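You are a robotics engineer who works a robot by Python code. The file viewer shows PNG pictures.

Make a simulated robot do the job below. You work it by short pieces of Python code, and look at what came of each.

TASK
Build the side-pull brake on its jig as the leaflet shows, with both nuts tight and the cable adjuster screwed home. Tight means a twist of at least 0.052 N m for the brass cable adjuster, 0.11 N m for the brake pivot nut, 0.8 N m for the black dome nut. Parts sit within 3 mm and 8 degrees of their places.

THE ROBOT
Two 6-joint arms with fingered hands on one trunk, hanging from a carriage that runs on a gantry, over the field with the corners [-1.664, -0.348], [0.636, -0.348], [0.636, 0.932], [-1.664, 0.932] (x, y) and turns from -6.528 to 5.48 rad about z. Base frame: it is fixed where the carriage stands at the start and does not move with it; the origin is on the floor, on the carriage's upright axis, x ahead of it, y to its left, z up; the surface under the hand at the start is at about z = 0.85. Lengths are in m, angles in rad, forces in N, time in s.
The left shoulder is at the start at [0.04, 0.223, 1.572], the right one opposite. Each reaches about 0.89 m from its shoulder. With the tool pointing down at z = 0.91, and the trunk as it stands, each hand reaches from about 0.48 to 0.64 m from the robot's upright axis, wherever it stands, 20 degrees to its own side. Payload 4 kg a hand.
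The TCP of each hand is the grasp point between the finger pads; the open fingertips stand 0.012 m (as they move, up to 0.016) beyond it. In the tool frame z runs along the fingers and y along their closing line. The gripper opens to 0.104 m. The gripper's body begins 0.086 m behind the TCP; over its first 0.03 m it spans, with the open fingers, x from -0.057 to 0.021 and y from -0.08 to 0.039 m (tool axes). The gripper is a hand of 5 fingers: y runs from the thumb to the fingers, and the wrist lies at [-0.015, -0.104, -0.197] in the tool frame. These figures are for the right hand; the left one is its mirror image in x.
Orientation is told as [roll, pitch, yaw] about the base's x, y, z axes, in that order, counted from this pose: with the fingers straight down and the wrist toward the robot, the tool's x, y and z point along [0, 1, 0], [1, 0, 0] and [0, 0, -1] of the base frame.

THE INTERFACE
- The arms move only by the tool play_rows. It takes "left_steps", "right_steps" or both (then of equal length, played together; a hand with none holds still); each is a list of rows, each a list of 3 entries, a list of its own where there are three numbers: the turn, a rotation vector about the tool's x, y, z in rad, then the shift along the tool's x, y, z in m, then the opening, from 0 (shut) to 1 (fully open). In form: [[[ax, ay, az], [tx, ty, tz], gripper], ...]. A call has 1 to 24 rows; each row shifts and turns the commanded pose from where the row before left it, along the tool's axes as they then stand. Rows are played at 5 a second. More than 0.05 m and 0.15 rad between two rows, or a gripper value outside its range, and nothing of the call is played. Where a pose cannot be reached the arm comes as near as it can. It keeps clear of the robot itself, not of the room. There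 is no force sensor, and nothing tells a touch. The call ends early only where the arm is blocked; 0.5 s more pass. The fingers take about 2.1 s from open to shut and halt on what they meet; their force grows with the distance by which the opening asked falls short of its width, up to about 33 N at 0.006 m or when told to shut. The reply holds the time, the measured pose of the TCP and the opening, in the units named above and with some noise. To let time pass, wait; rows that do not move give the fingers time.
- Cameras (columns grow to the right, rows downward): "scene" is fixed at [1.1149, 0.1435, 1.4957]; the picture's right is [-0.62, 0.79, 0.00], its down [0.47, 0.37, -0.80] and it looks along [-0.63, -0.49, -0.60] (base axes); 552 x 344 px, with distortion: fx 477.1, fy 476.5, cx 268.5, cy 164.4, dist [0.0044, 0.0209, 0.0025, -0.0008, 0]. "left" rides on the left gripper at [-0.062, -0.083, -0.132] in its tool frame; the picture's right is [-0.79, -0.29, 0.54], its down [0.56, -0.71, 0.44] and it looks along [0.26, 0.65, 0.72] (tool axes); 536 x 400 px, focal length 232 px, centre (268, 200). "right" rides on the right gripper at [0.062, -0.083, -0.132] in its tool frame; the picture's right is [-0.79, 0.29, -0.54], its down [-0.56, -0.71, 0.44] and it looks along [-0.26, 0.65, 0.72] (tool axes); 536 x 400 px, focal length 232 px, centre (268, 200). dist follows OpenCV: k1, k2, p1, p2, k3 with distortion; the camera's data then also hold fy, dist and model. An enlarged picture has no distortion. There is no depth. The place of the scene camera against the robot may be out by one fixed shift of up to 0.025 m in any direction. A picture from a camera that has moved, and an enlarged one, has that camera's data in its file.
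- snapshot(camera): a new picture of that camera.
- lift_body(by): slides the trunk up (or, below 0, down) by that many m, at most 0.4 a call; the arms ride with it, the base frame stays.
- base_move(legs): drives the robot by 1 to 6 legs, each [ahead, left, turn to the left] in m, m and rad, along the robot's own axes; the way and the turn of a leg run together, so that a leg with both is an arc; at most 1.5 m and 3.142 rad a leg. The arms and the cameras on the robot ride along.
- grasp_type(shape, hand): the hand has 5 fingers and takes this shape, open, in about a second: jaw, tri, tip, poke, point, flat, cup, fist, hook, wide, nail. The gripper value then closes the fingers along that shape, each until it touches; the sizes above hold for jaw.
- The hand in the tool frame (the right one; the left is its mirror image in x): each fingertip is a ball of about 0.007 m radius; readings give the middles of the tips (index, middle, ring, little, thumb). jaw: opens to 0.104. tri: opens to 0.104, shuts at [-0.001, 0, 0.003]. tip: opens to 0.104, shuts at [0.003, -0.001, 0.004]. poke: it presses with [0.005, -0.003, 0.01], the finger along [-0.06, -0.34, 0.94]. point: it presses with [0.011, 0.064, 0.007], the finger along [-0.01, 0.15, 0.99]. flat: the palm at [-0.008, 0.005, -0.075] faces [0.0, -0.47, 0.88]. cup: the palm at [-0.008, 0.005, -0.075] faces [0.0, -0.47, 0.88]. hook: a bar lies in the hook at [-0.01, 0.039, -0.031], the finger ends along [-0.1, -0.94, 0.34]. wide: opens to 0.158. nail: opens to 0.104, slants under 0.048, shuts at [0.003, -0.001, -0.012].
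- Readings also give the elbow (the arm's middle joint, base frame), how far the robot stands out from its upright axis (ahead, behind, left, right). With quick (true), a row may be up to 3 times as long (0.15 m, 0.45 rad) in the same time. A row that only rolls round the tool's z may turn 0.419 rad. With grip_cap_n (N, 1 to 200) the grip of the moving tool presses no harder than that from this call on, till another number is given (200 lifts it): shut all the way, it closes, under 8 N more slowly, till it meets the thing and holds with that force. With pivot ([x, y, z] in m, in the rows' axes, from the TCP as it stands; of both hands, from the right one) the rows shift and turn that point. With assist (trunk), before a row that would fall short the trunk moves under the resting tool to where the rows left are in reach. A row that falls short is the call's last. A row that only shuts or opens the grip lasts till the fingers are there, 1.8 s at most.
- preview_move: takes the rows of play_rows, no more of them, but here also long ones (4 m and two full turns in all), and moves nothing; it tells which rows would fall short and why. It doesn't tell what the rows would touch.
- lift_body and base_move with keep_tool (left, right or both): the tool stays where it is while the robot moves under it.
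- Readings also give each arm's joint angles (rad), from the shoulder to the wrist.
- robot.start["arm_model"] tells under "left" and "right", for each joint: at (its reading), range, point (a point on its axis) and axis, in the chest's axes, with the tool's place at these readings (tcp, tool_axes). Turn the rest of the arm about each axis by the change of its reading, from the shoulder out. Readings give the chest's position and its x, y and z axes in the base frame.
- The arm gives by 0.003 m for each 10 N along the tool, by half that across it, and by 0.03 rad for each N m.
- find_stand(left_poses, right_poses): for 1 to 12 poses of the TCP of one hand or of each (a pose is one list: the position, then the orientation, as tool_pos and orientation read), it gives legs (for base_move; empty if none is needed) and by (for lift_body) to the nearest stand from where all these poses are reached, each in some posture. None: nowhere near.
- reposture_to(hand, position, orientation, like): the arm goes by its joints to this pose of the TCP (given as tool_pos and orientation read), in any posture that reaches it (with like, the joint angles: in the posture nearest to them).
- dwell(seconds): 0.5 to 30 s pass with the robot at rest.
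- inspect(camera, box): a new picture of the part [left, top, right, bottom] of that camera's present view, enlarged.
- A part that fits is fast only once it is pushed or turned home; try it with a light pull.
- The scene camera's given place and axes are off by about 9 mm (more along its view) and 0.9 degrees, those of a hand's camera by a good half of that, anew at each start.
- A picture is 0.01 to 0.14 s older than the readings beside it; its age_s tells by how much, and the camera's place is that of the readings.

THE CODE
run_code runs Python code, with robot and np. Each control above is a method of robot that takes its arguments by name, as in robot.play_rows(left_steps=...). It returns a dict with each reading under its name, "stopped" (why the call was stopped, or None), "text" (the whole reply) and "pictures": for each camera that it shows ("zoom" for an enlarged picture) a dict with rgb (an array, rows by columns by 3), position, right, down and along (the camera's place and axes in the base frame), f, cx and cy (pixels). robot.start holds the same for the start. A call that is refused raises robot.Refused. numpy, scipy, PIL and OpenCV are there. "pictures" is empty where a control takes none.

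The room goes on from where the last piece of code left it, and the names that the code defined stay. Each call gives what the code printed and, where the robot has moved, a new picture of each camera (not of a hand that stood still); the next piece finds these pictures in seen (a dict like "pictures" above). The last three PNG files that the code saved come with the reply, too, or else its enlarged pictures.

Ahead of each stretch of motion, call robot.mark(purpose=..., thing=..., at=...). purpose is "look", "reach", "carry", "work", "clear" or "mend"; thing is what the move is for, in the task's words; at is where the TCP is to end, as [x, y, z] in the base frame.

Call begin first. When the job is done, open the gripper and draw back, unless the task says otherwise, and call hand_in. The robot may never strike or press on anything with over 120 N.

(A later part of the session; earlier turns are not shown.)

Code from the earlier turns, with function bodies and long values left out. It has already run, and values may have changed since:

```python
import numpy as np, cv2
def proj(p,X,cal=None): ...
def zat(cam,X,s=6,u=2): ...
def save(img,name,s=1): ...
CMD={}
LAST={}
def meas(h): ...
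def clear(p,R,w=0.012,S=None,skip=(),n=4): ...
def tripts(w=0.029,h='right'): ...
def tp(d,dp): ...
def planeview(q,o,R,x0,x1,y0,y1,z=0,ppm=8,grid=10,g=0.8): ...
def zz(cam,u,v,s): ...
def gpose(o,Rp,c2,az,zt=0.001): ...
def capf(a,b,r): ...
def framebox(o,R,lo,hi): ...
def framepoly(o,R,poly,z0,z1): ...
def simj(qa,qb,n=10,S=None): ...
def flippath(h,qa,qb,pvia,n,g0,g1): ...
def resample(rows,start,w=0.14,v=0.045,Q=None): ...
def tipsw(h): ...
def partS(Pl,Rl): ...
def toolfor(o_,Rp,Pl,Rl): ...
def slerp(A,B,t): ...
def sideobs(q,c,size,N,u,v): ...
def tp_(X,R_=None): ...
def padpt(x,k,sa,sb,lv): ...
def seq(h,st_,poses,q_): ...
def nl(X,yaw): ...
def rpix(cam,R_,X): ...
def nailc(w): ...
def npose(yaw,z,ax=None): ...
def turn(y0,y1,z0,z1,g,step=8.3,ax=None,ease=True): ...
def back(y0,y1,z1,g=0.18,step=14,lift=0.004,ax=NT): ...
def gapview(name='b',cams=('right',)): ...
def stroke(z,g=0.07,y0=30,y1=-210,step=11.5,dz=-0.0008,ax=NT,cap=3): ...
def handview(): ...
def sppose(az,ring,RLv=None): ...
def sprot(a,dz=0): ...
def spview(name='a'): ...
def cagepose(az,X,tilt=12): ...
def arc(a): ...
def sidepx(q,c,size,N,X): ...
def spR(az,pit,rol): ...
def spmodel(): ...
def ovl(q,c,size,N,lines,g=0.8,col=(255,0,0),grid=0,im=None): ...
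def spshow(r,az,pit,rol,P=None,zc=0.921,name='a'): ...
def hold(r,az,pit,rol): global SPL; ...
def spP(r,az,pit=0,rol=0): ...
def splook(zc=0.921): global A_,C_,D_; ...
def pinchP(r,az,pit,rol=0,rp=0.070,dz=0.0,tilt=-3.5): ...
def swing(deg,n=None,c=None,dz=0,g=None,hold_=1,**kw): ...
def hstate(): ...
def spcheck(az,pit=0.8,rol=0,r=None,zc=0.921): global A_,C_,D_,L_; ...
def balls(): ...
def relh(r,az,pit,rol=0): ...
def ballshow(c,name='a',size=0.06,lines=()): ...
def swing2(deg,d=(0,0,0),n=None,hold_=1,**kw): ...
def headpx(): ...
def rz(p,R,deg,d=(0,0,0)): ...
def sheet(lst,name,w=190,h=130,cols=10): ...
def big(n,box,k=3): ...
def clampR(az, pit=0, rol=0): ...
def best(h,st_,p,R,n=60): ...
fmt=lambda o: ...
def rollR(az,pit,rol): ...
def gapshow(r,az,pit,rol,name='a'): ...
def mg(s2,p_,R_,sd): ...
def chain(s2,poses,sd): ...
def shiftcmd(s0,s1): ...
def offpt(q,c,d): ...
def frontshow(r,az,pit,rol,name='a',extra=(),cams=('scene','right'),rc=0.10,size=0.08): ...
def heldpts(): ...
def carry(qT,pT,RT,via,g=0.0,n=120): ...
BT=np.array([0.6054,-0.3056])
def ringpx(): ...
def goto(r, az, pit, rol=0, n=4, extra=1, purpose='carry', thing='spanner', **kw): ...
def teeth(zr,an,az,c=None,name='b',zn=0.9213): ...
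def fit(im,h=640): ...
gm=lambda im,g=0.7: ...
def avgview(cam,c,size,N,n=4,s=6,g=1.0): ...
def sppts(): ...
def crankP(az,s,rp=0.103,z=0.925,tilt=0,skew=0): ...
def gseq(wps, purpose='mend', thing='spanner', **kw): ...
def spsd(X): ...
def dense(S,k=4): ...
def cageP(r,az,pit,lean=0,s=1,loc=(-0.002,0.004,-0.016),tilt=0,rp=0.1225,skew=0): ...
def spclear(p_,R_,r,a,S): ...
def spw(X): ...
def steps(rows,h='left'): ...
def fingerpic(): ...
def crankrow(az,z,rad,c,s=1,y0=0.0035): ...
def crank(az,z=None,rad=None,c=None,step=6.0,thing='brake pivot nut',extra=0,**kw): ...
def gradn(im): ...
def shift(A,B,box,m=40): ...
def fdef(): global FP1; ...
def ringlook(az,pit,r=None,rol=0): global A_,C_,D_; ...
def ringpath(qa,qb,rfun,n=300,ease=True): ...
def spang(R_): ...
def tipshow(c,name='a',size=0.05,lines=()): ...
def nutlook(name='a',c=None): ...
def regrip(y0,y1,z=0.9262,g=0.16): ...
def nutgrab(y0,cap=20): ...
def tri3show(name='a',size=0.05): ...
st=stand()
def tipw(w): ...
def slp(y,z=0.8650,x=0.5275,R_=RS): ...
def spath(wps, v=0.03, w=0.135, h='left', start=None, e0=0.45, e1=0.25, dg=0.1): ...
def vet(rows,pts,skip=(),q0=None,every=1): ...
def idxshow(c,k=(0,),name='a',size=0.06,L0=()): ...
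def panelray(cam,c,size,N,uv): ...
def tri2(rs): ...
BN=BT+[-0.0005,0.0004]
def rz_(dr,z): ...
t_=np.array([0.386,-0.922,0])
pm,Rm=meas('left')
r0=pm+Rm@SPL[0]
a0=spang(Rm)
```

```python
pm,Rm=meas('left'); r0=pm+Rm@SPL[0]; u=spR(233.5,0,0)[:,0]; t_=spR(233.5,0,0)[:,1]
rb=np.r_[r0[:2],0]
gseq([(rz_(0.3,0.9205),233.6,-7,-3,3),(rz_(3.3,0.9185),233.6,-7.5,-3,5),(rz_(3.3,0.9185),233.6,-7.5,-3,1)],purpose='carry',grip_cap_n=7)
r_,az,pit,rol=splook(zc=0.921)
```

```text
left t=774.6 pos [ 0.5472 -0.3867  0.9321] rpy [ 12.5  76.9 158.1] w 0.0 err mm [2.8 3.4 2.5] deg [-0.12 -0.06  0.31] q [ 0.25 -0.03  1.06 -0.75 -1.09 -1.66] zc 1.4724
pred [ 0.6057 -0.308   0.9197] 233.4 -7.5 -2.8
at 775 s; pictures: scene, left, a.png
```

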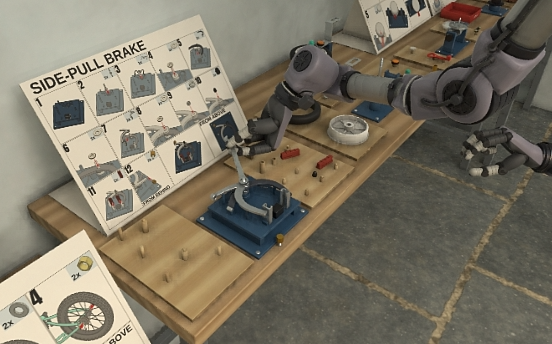

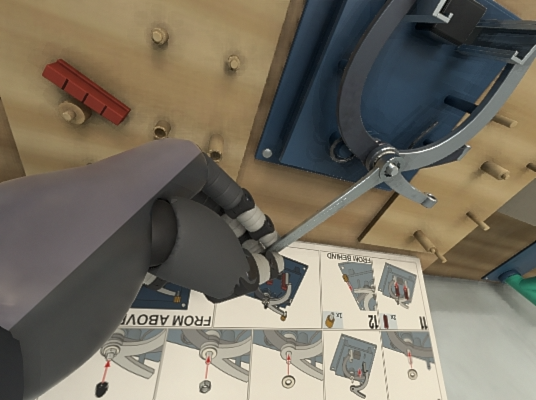

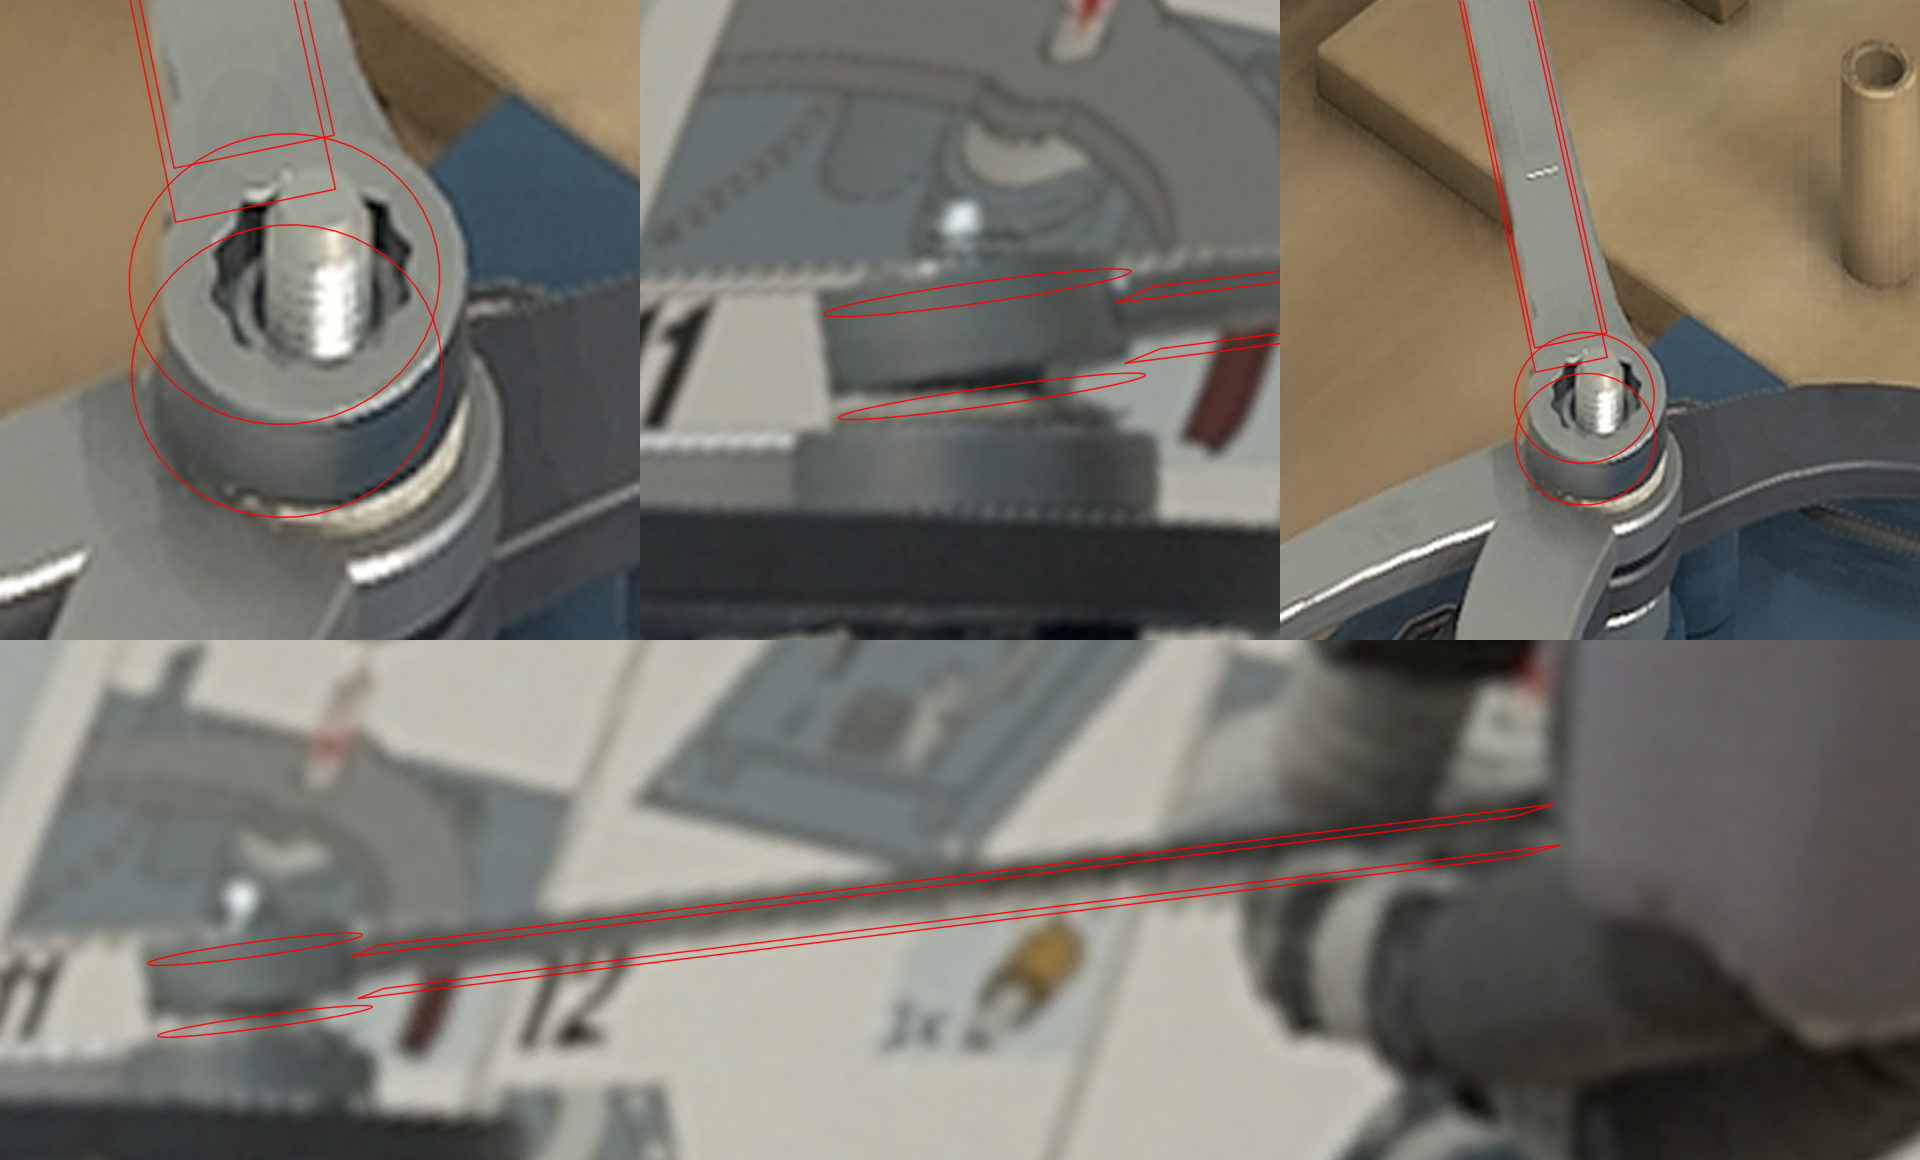

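```python
pm,Rm=meas('left'); r0=pm+Rm@SPL[0]; a0=spang(Rm)
hold(np.array([0.6050,-0.3064,0.9205]),a0[0]+0.5,a0[1]+0.5,a0[2])
def handleaz(az0,z0=0.9205,pit=-4,name='b'):
    # scene top view along the handle, straightened; prints the handle's direction from its two edges
    out=[]; ims=[]
    Rs=spR(az0,pit,0); c0=np.r_[BT,z0+0.0018]
    for rr in (0.02,0.07):
        c=c0+Rs[:,0]*rr; q=zat('scene',c,6,2)
        a=np.linspace(-0.012,0.012,240); b=np.linspace(-0.012,0.012,240)
        G=c+a[None,:,None]*Rs[:,1]+b[:,None,None]*Rs[:,0]; uv=proj(q,G).astype(np.float32)
        im=cv2.remap(q['rgb'],uv[...,0],uv[...,1],cv2.INTER_CUBIC); ims.append(im)
        f=im.astype(float)[60:180].mean(0); s=(f[:,2]/f[:,0]); thr=(np.percentile(s,90)+np.percentile(s,10))/2; k=np.where(s>thr)[0]
        out.append((a[k[0]]*1000,a[k[-1]]*1000))
    m=[sum(o)/2 for o in out]; az=az0+np.degrees((m[1]-m[0])/50)
    print('edges',np.round(out,1).tolist(),'handle az',round(az,2),'offset at ring',round(m[0]-(m[1]-m[0])*0.4,2),'at clamp',round(m[1]+(m[1]-m[0])*0.56,2)); return az,ims
def crk(az,pit=-4,rol=-4,z=0.9190,n=3,thing='brake pivot nut',cap=7,c=None):
    c=BN if c is None else c
    gseq([(np.r_[c,z],az,pit,rol,n),(np.r_[c,z],az,pit,rol,1)],purpose='work',thing=thing,grip_cap_n=cap)
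    r_,az_,pit_,rol_=splook(zc=z+0.002); a,ims=handleaz(az_,z+0.0015,pit_+0.5); print('lag',round(a-az_,2),[LAST['left_fingertips'][i] for i in (0,1,4)])
print(handleaz(234,0.9205,-7)[0],a0)
crk(226)
```

```text
edges [[-4.7, 6.1], [-4.0, 6.0]] handle az 234.35 offset at ring 0.58 at clamp 1.17
234.3452130648487 [233.4  -7.5  -2.8]
left t=775.7 pos [ 0.5352 -0.3769  0.926 ] rpy [  0.5  76.3 138.3] w 0.0 err mm [2.1 3.1 3.4] deg [-0.47  0.07  0.26] q [ 0.18 -0.04  1.14 -0.73 -1.06 -1.82] zc 1.4724
pred [ 0.6038 -0.3051  0.919 ] 225.9 -4.3 -3.9
edges [[-5.2, 5.3], [-12.0, 4.9]] handle az 221.8 offset at ring 1.5 at clamp -5.59
lag -4.14 [[-0.0056, 0.0052, 0.0042], [0.0099, 0.0028, 0.0036], [0.0006, -0.0102, 0.0027]]
at 776 s; pictures: scene, left, a.png
```

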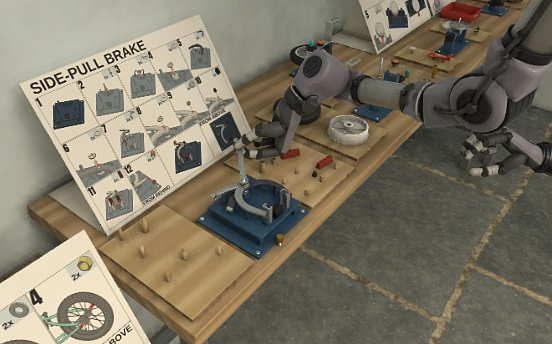

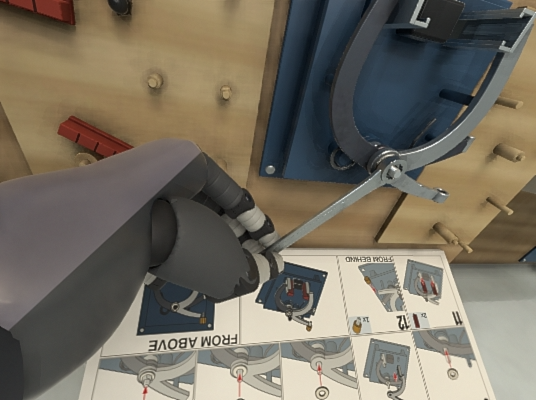

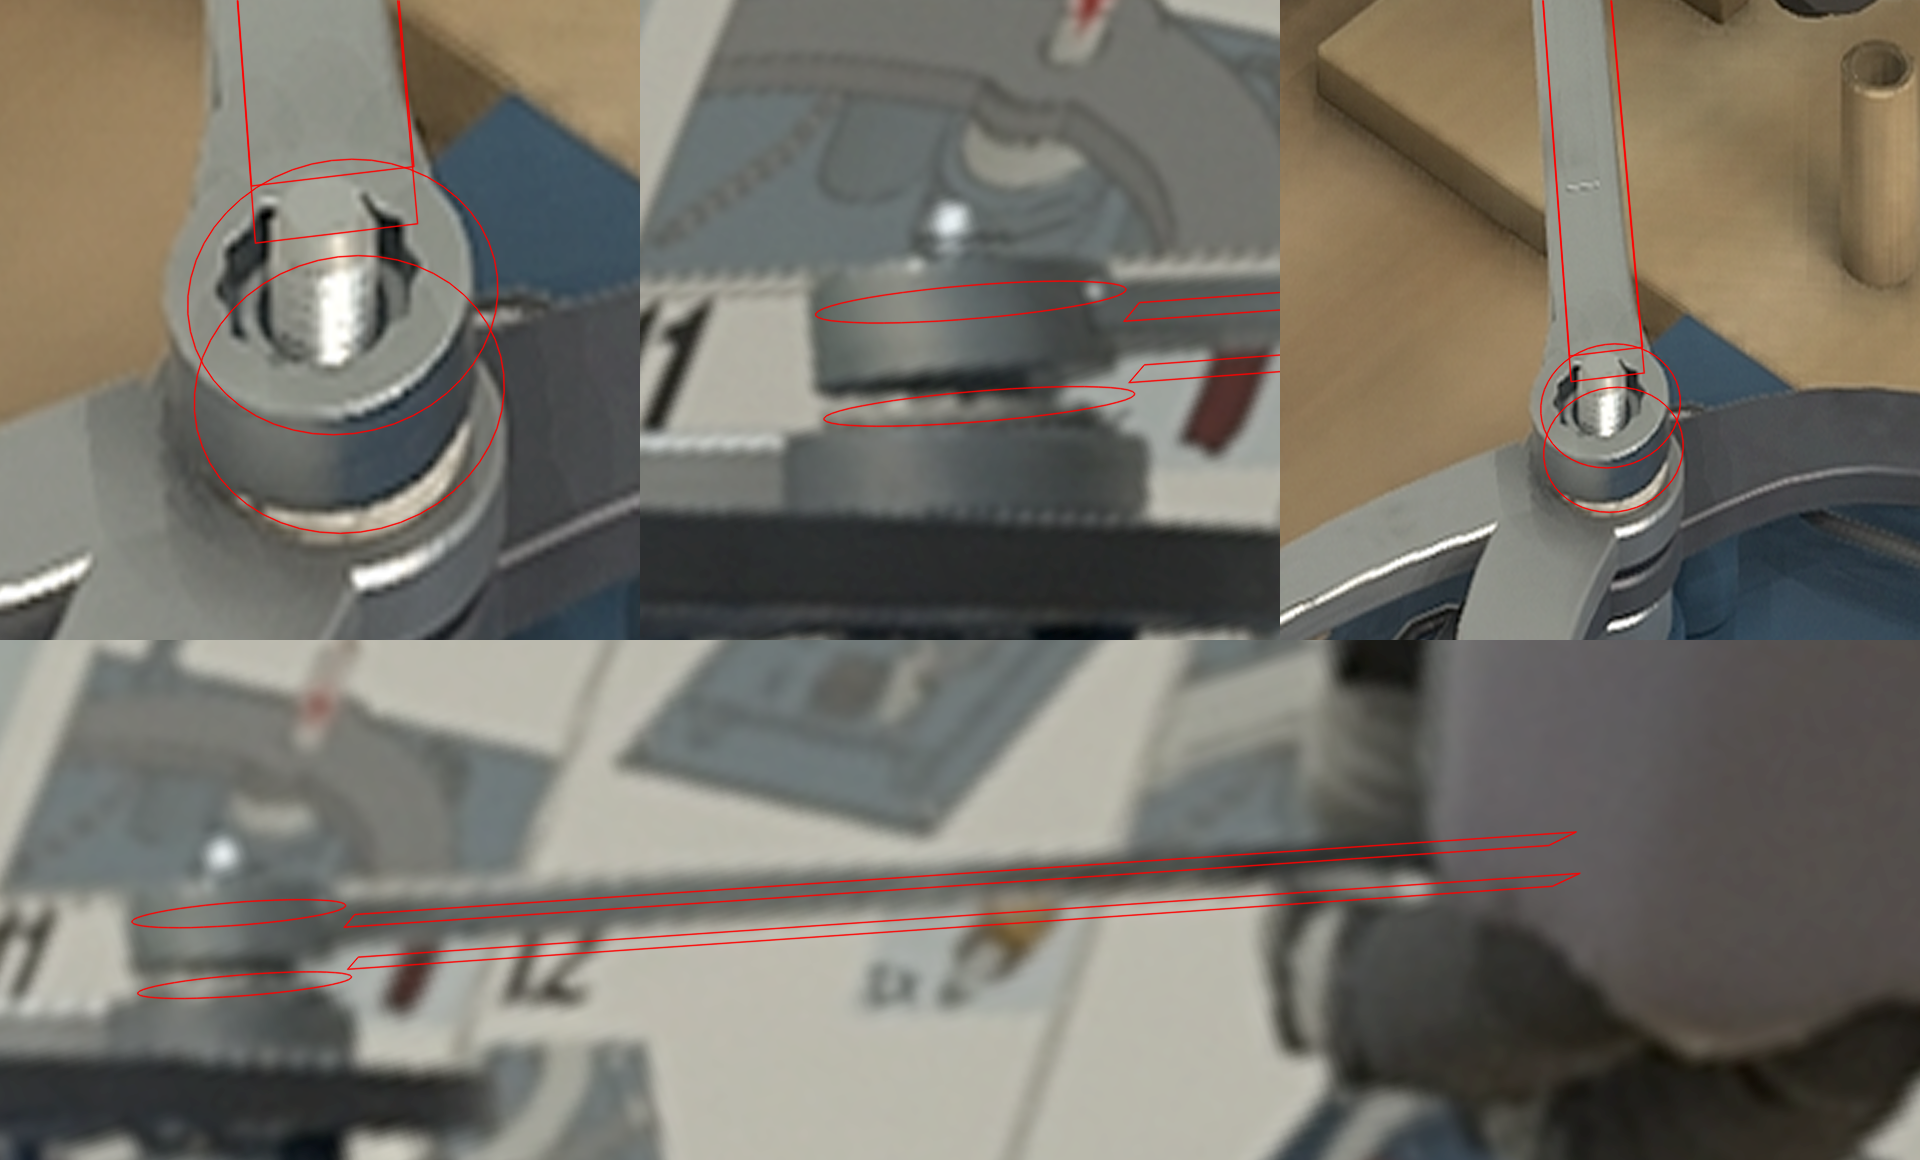

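```python
def clampic():
    z=list(robot.inspect(camera='left',box=[235,195,335,270])['pictures'].values())[0]; return fit(gm(z['rgb'],0.7),600)
CREF=clampic()
def crk(az,pit=-4,rol=-4,z=0.9190,n=3,thing='brake pivot nut',cap=7,c=None,dz=0.002):
    global CREF
    c=BN if c is None else c
    gseq([(np.r_[c,z],az,pit,rol,n),(np.r_[c,z],az,pit,rol,1)],purpose='work',thing=thing,grip_cap_n=cap)
    r_,az_,pit_,rol_=splook(zc=z+dz); im=clampic()
    mix=np.dstack([CREF.mean(2),im.mean(2),im.mean(2)]).astype(np.uint8); save(np.hstack([im,mix]),'b')
    pm,Rm=meas('left'); print('arm lag rad/tan/z',((pm-CMD['left'][0])@spR(az,0,0)*1000).round(1),[LAST['left_fingertips'][i] for i in (0,1,4)])
crk(217)
```

```text
left t=776.9 pos [ 0.5251 -0.3642  0.925 ] rpy [ -1.4  76.  127.5] w 0.0 err mm [1.7 4.1 3. ] deg [-0.27  0.14  0.27] q [ 0.08 -0.05  1.28 -0.68 -1.   -2.  ] zc 1.4724
pred [ 0.6041 -0.3038  0.9188] 217.0 -3.9 -4.2
arm lag rad/tan/z [-3.8 -2.2  3. ] [[-0.0056, 0.0052, 0.0042], [0.0099, 0.0028, 0.0036], [0.0006, -0.0102, 0.0027]]
at 777 s; pictures: scene, left, a.png, b.png
```

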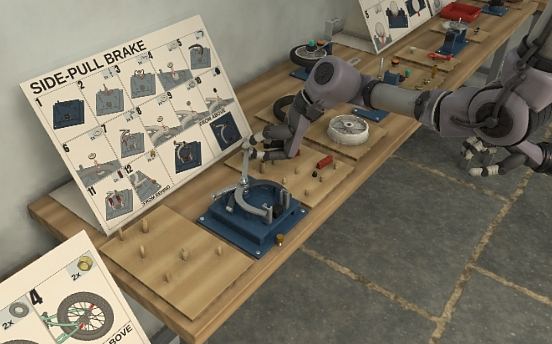

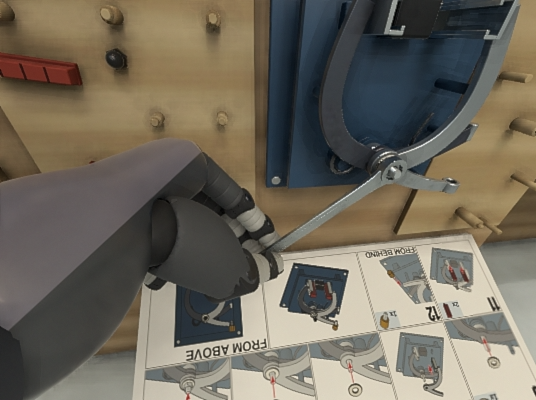

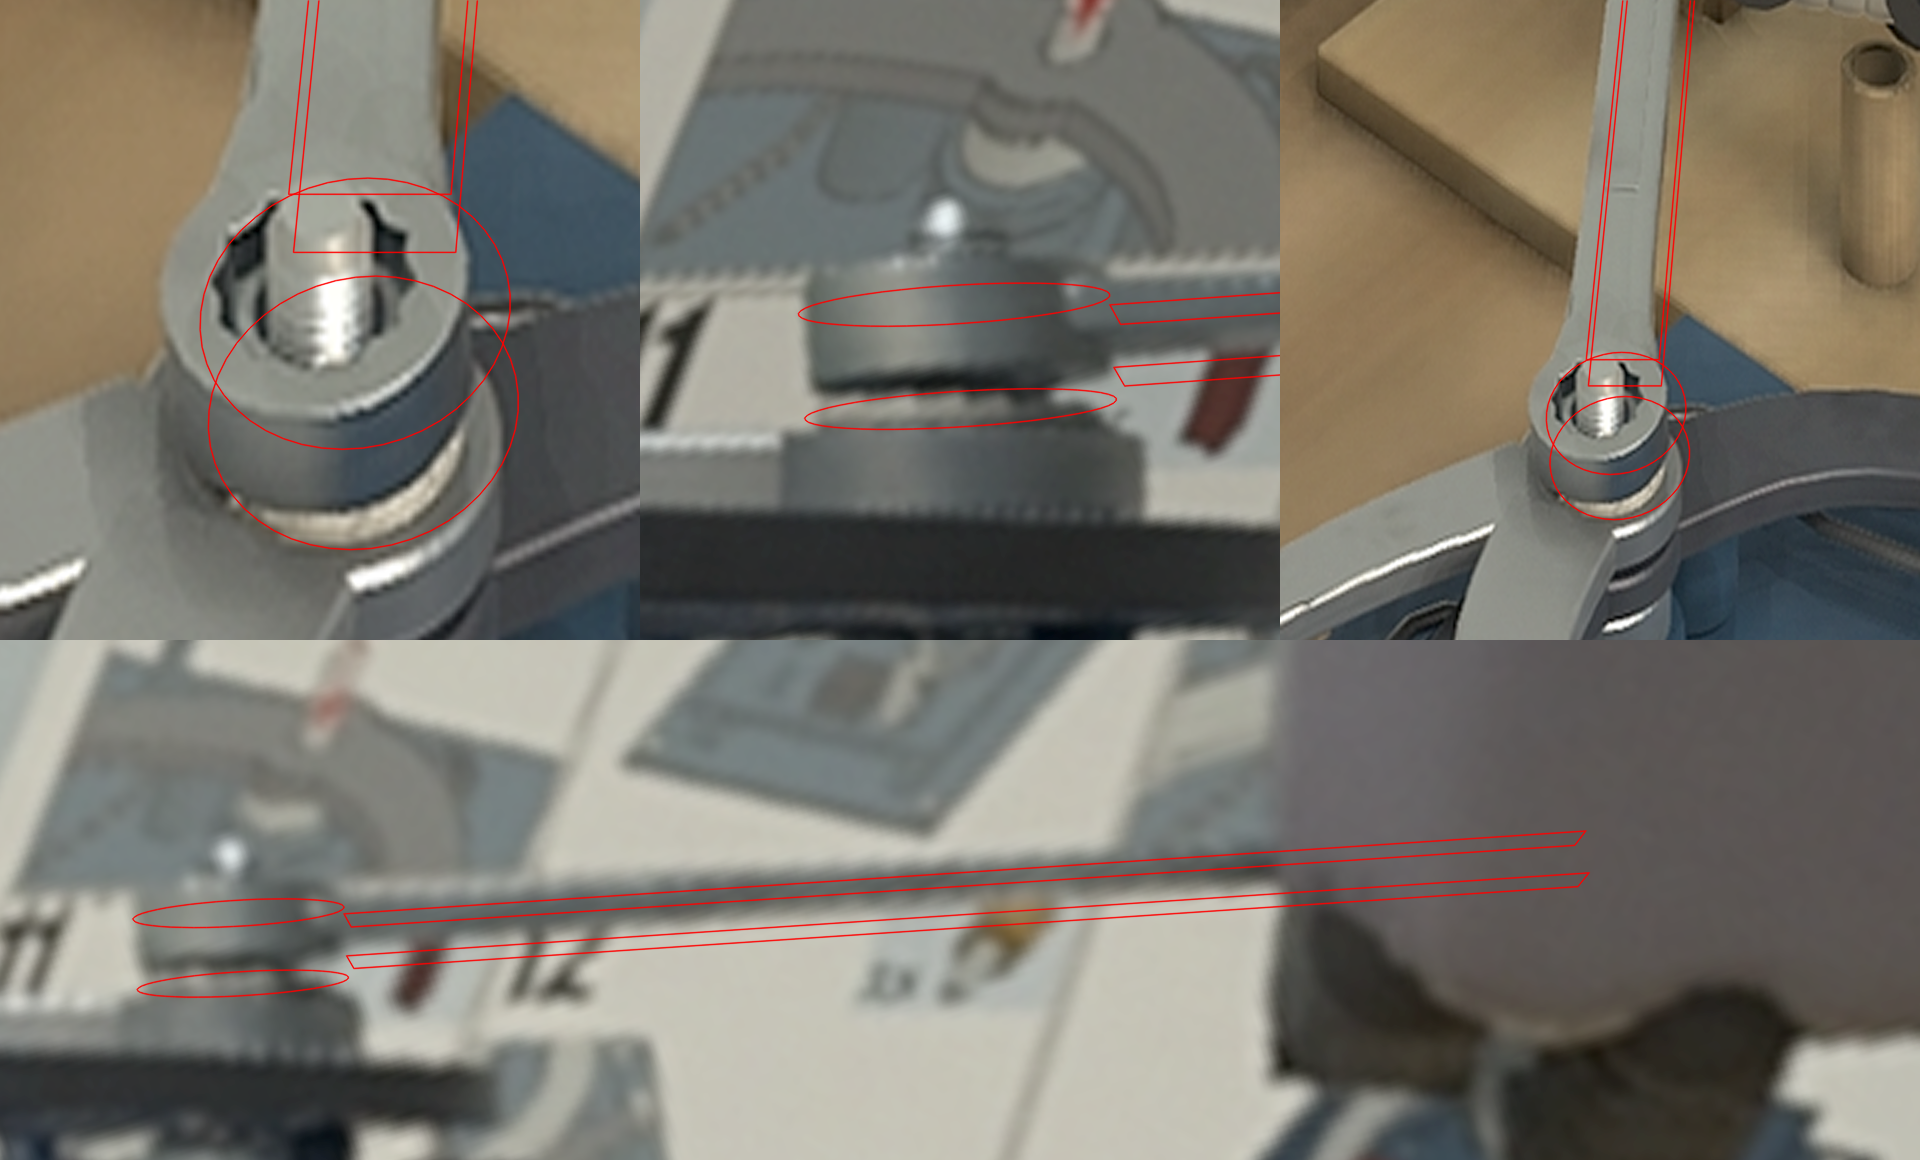

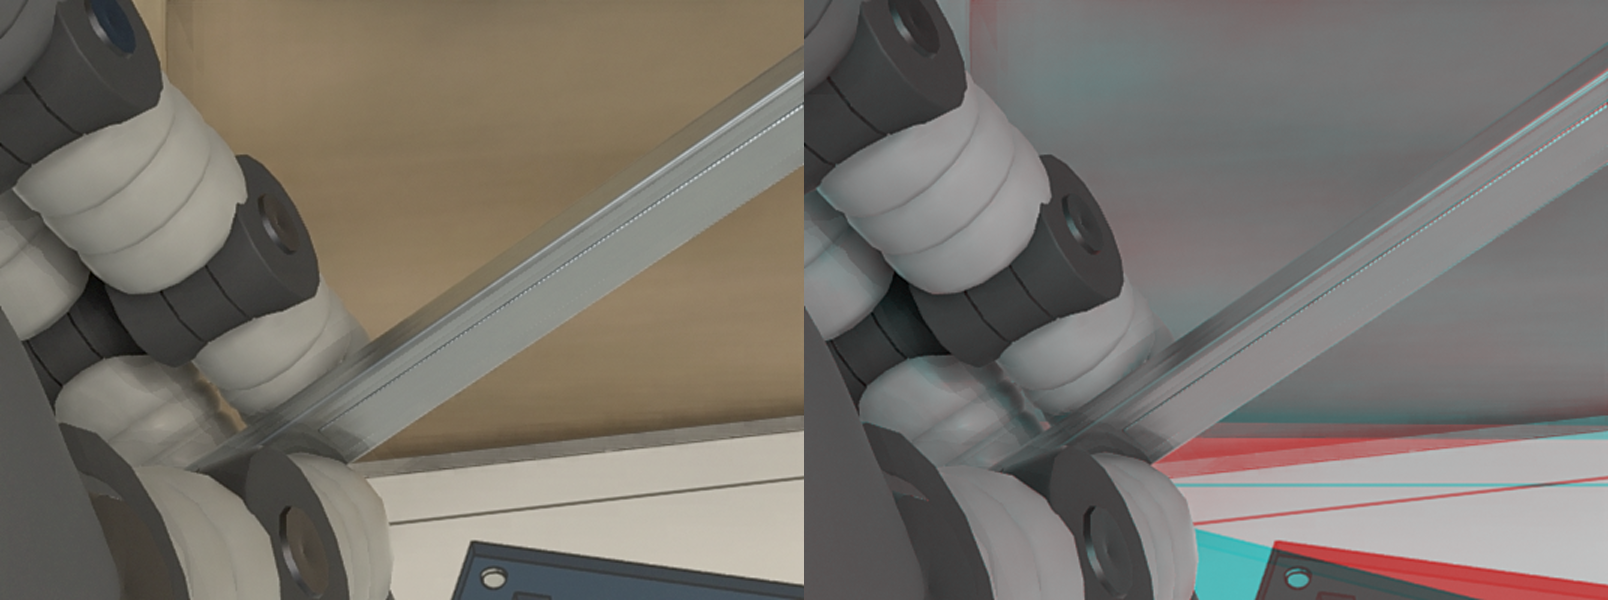

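```python
crk(204,n=4,c=BN+[0.0005,-0.0005])
```

```text
left t=778.2 pos [ 0.5151 -0.3462  0.9256] rpy [ -2.4  76.2 113.3] w 0.0 err mm [2.9 4.1 3.3] deg [-0.1  -0.13 -0.01] q [-0.05 -0.04  1.44 -0.56 -0.9  -2.26] zc 1.4724
pred [ 0.6059 -0.3056  0.9199] 203.7 -3.6 -4.0
arm lag rad/tan/z [-4.3 -2.5  3.3] [[-0.0056, 0.0052, 0.0042], [0.0099, 0.0028, 0.0036], [0.0006, -0.0102, 0.0027]]
at 778 s; pictures: scene, left, a.png, b.png
```

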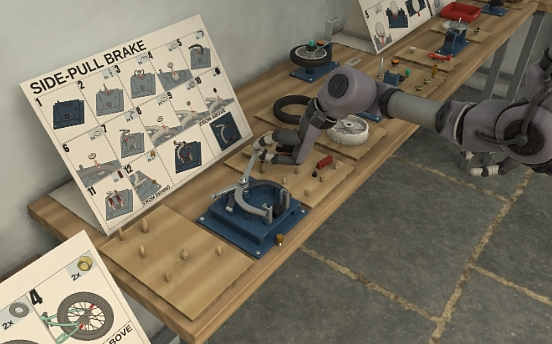

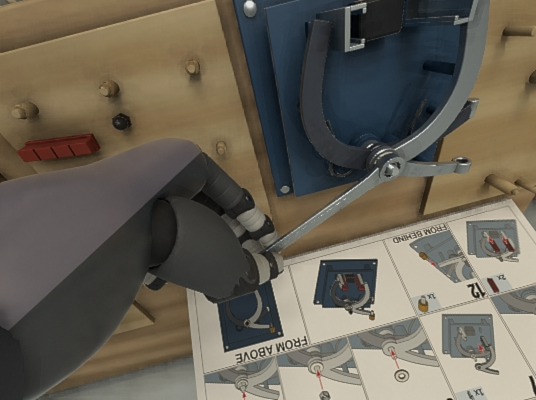

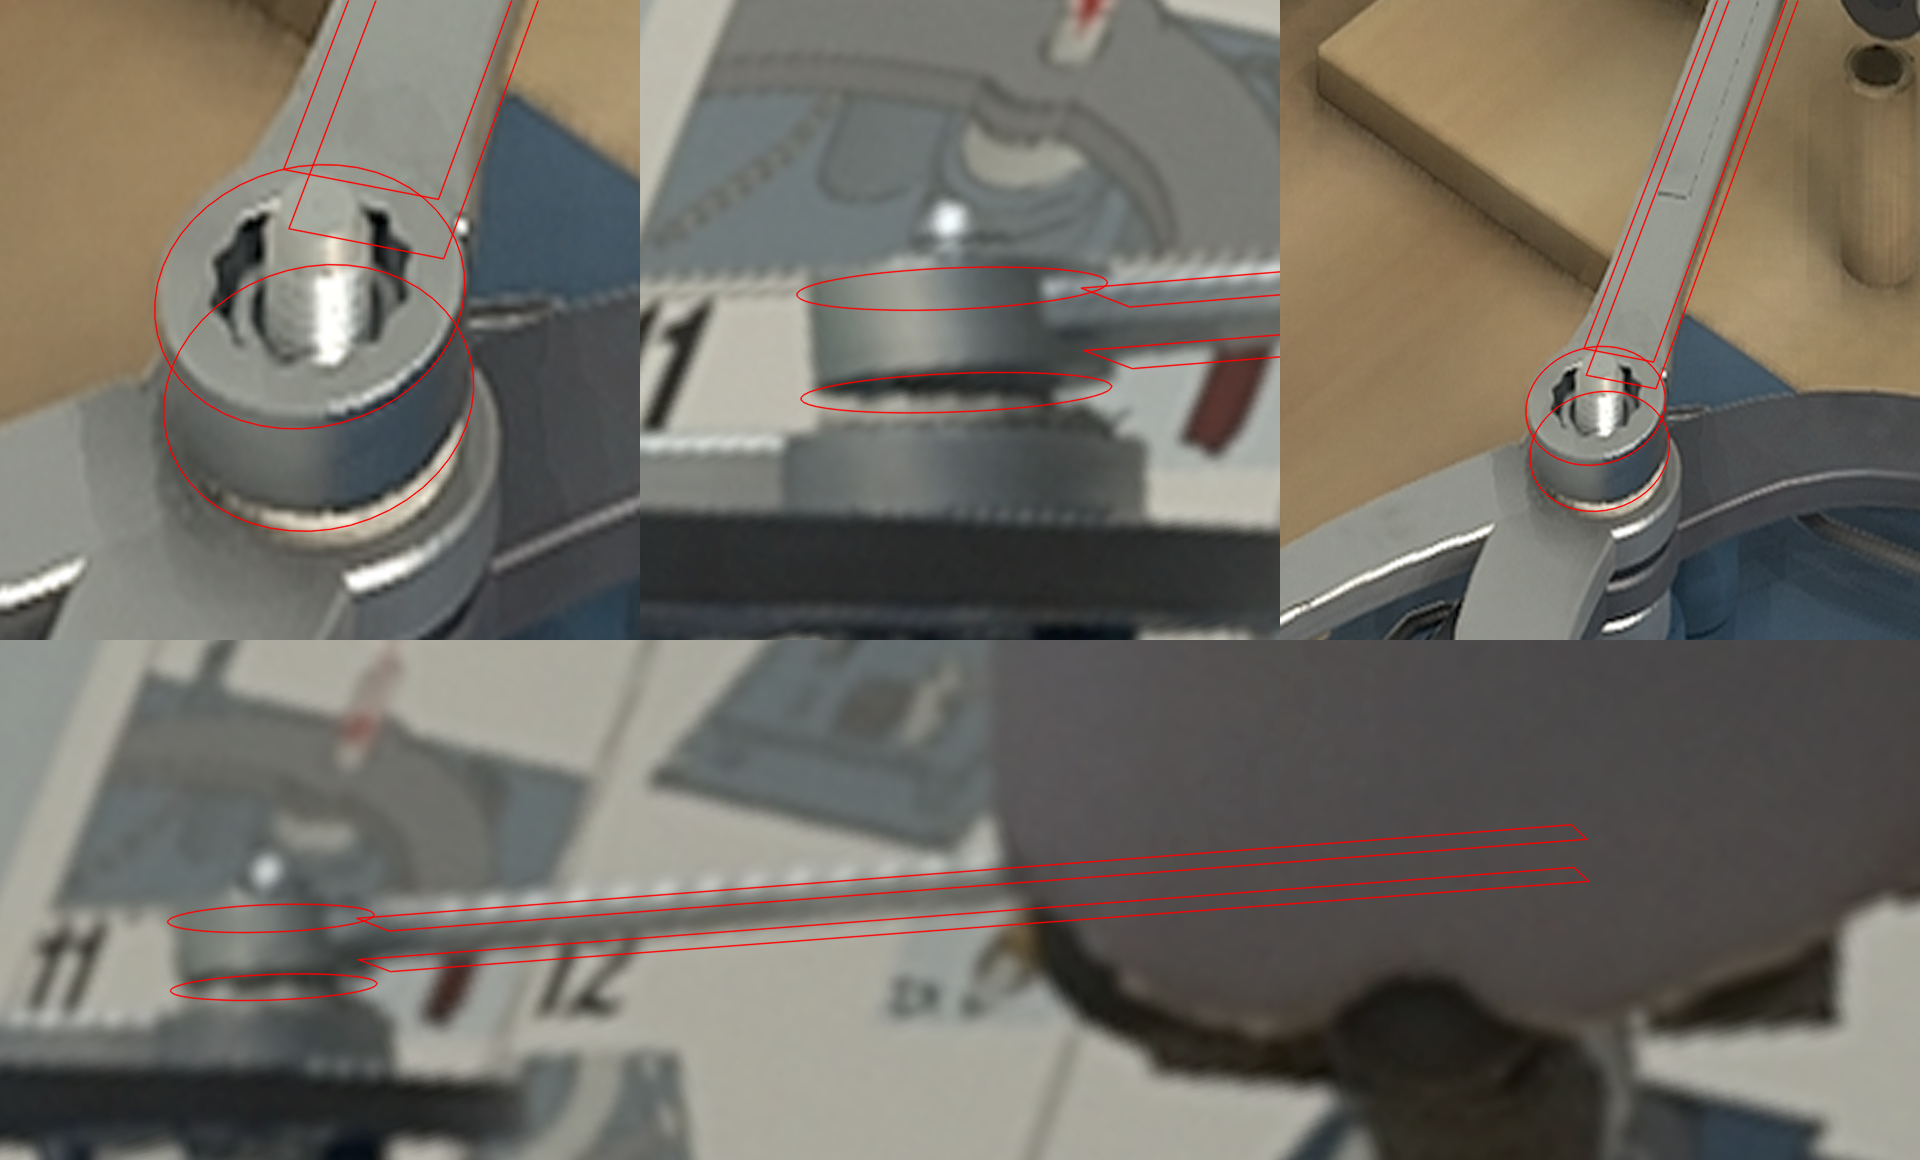

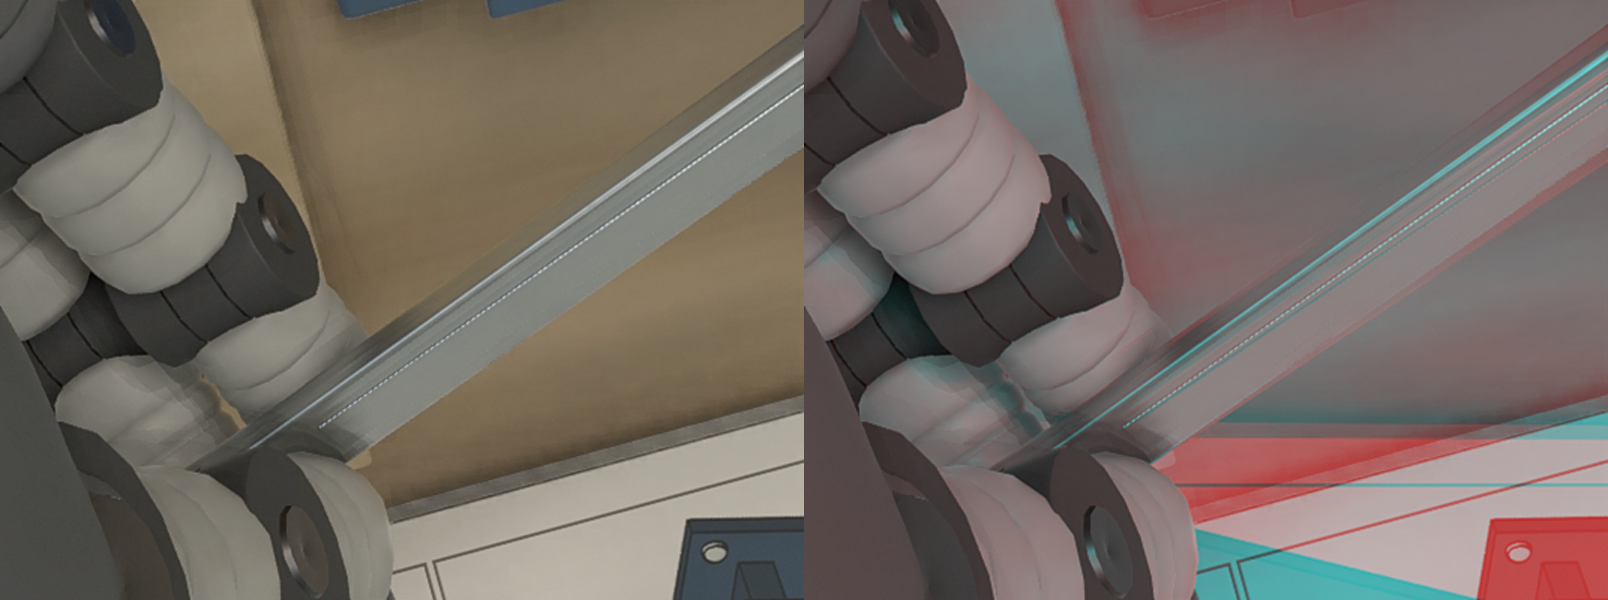

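```python
def fshift(im,ref=None):
    ref=CREF if ref is None else ref; o=[]
    for (x0,y0,x1,y1) in ((200,180,320,300),(250,470,380,590),(70,10,170,120),(420,330,520,400)):
        a=cv2.cvtColor(ref[y0:y1,x0:x1],cv2.COLOR_RGB2GRAY).astype(np.float32); b=cv2.cvtColor(im[y0:y1,x0:x1],cv2.COLOR_RGB2GRAY).astype(np.float32)
        a=cv2.Laplacian(cv2.GaussianBlur(a,(0,0),1.5),cv2.CV_32F); b=cv2.Laplacian(cv2.GaussianBlur(b,(0,0),1.5),cv2.CV_32F)
        o.append(np.round(cv2.phaseCorrelate(a,b,cv2.createHanningWindow(a.shape[::-1],cv2.CV_32F))[0],1).tolist())
    return o
print(fshift(clampic()))
crk(192,n=4,c=BN+[0.0003,-0.0003]); print(fshift(clampic()))
```

```text
[[-0.2, -0.6], [0.4, -0.4], [-0.1, -0.1], [-1.1, -3.7]]
left t=779.4 pos [ 0.5078 -0.3257  0.9251] rpy [ -1.5  76.2 102.6] w 0.0 err mm [3.4 4.4 3. ] deg [-0.15 -0.25  0.09] q [-0.16 -0.01  1.58 -0.4  -0.82 -2.52] zc 1.4724
pred [ 0.6049 -0.3043  0.9189] 192.1 -3.9 -3.9
arm lag rad/tan/z [-4.2 -3.6  3. ] [[-0.0056, 0.0052, 0.0042], [0.0099, 0.0028, 0.0036], [0.0006, -0.0098, 0.0034]]
[[-0.3, -0.3], [-1.5, -0.2], [-0.0, -0.1], [-0.6, -3.0]]
at 779 s; pictures: scene, left, a.png, b.png
```

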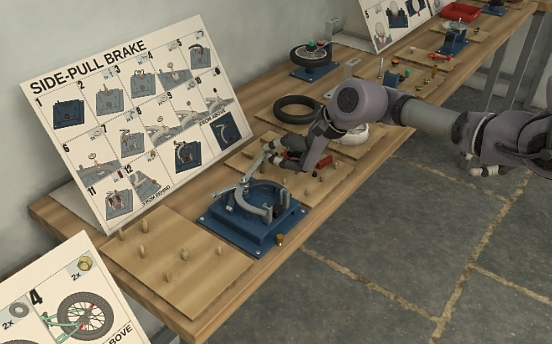

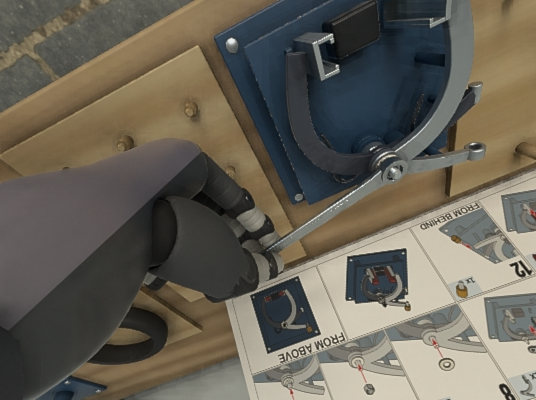

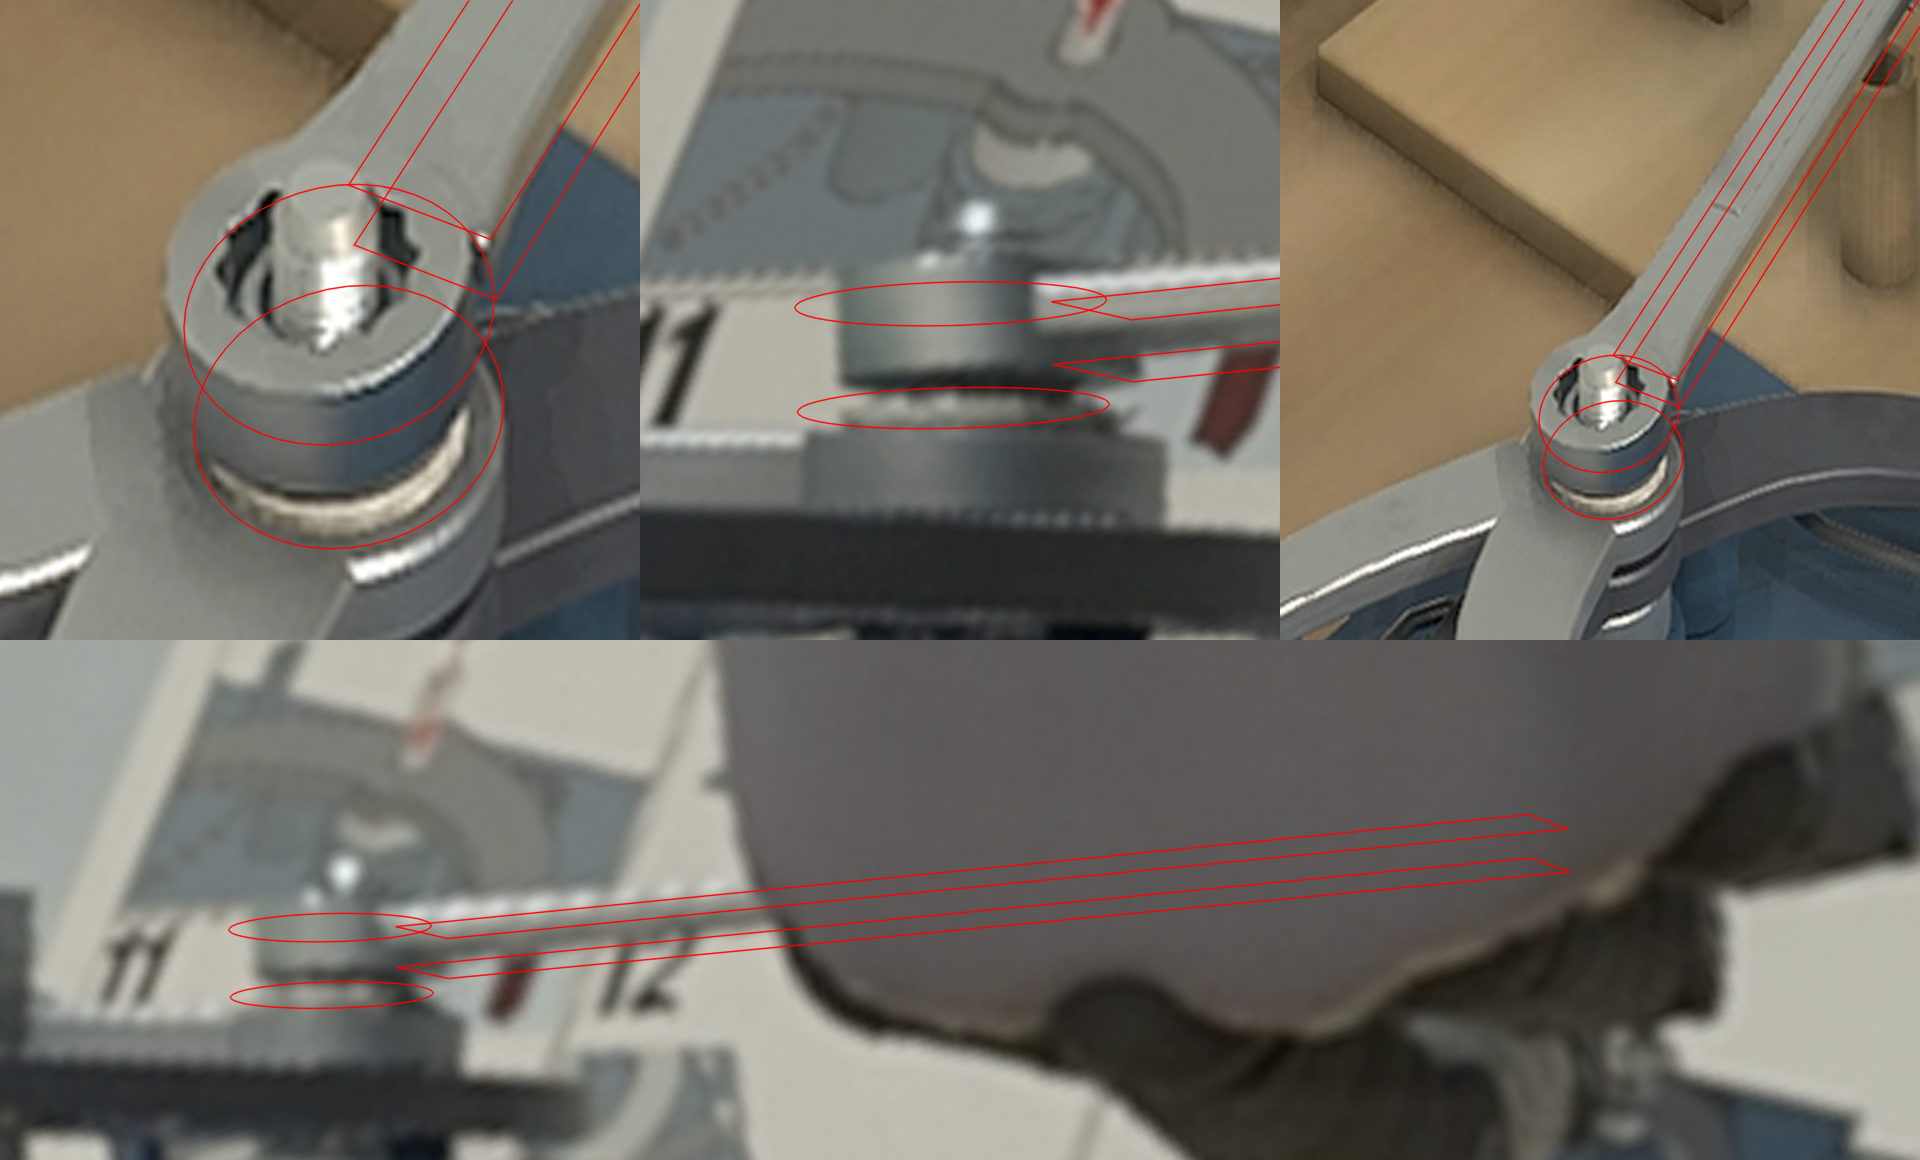

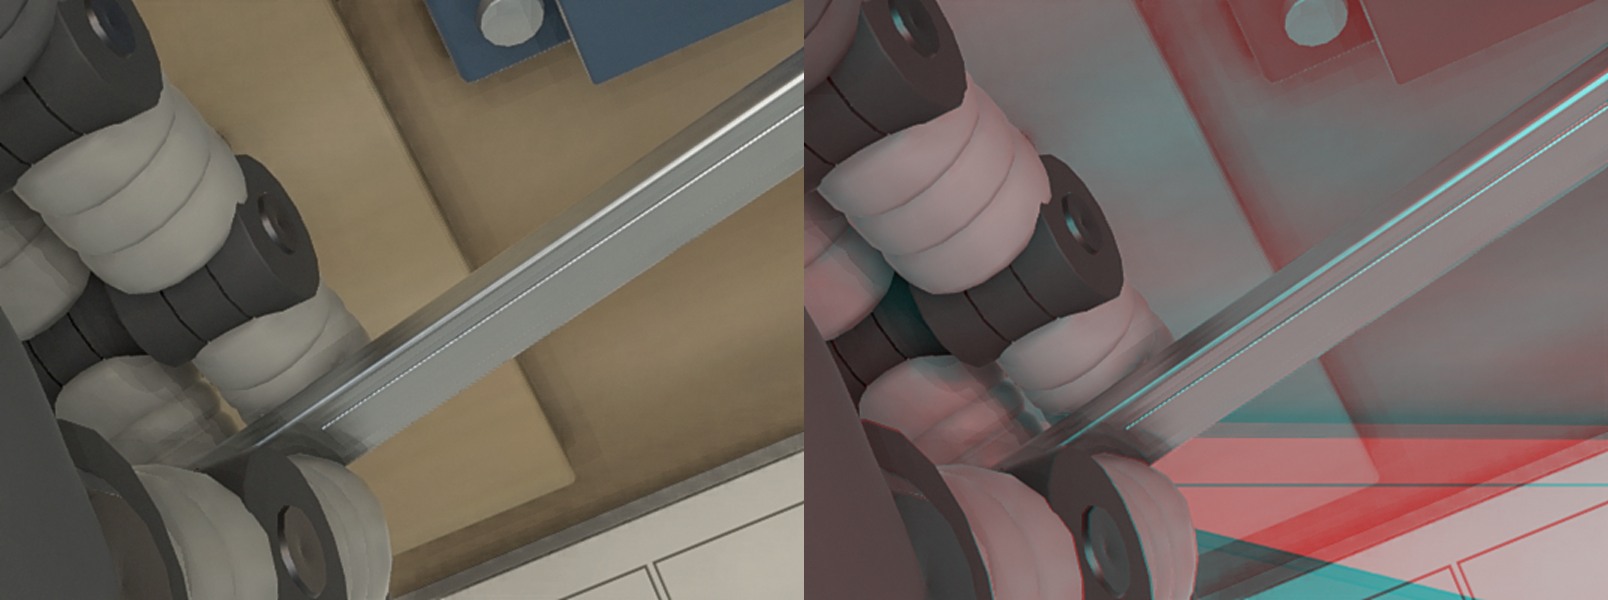

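```python
crk(180,n=4,rol=-2,c=BN+[0.0005,-0.0003]); print(fshift(clampic()))
```

```text
left t=780.5 pos [ 0.5049 -0.3056  0.9256] rpy [ 0.5 78.2 92.8] w 0.0 err mm [3.1 4.2 3.1] deg [-0.24  0.05  0.33] q [-0.27  0.04  1.68 -0.2  -0.72 -2.77] zc 1.4739
pred [ 0.6043 -0.3046  0.9188] 180.2 -4.3 -2.0
arm lag rad/tan/z [-3.1 -4.2  3.1] [[-0.0056, 0.0052, 0.0042], [0.0099, 0.0028, 0.0036], [0.0006, -0.0098, 0.0034]]
[[-0.2, -0.2], [-0.5, -1.6], [-0.1, -0.2], [-12.8, -3.5]]
at 781 s; pictures: scene, left, a.png, b.png
```

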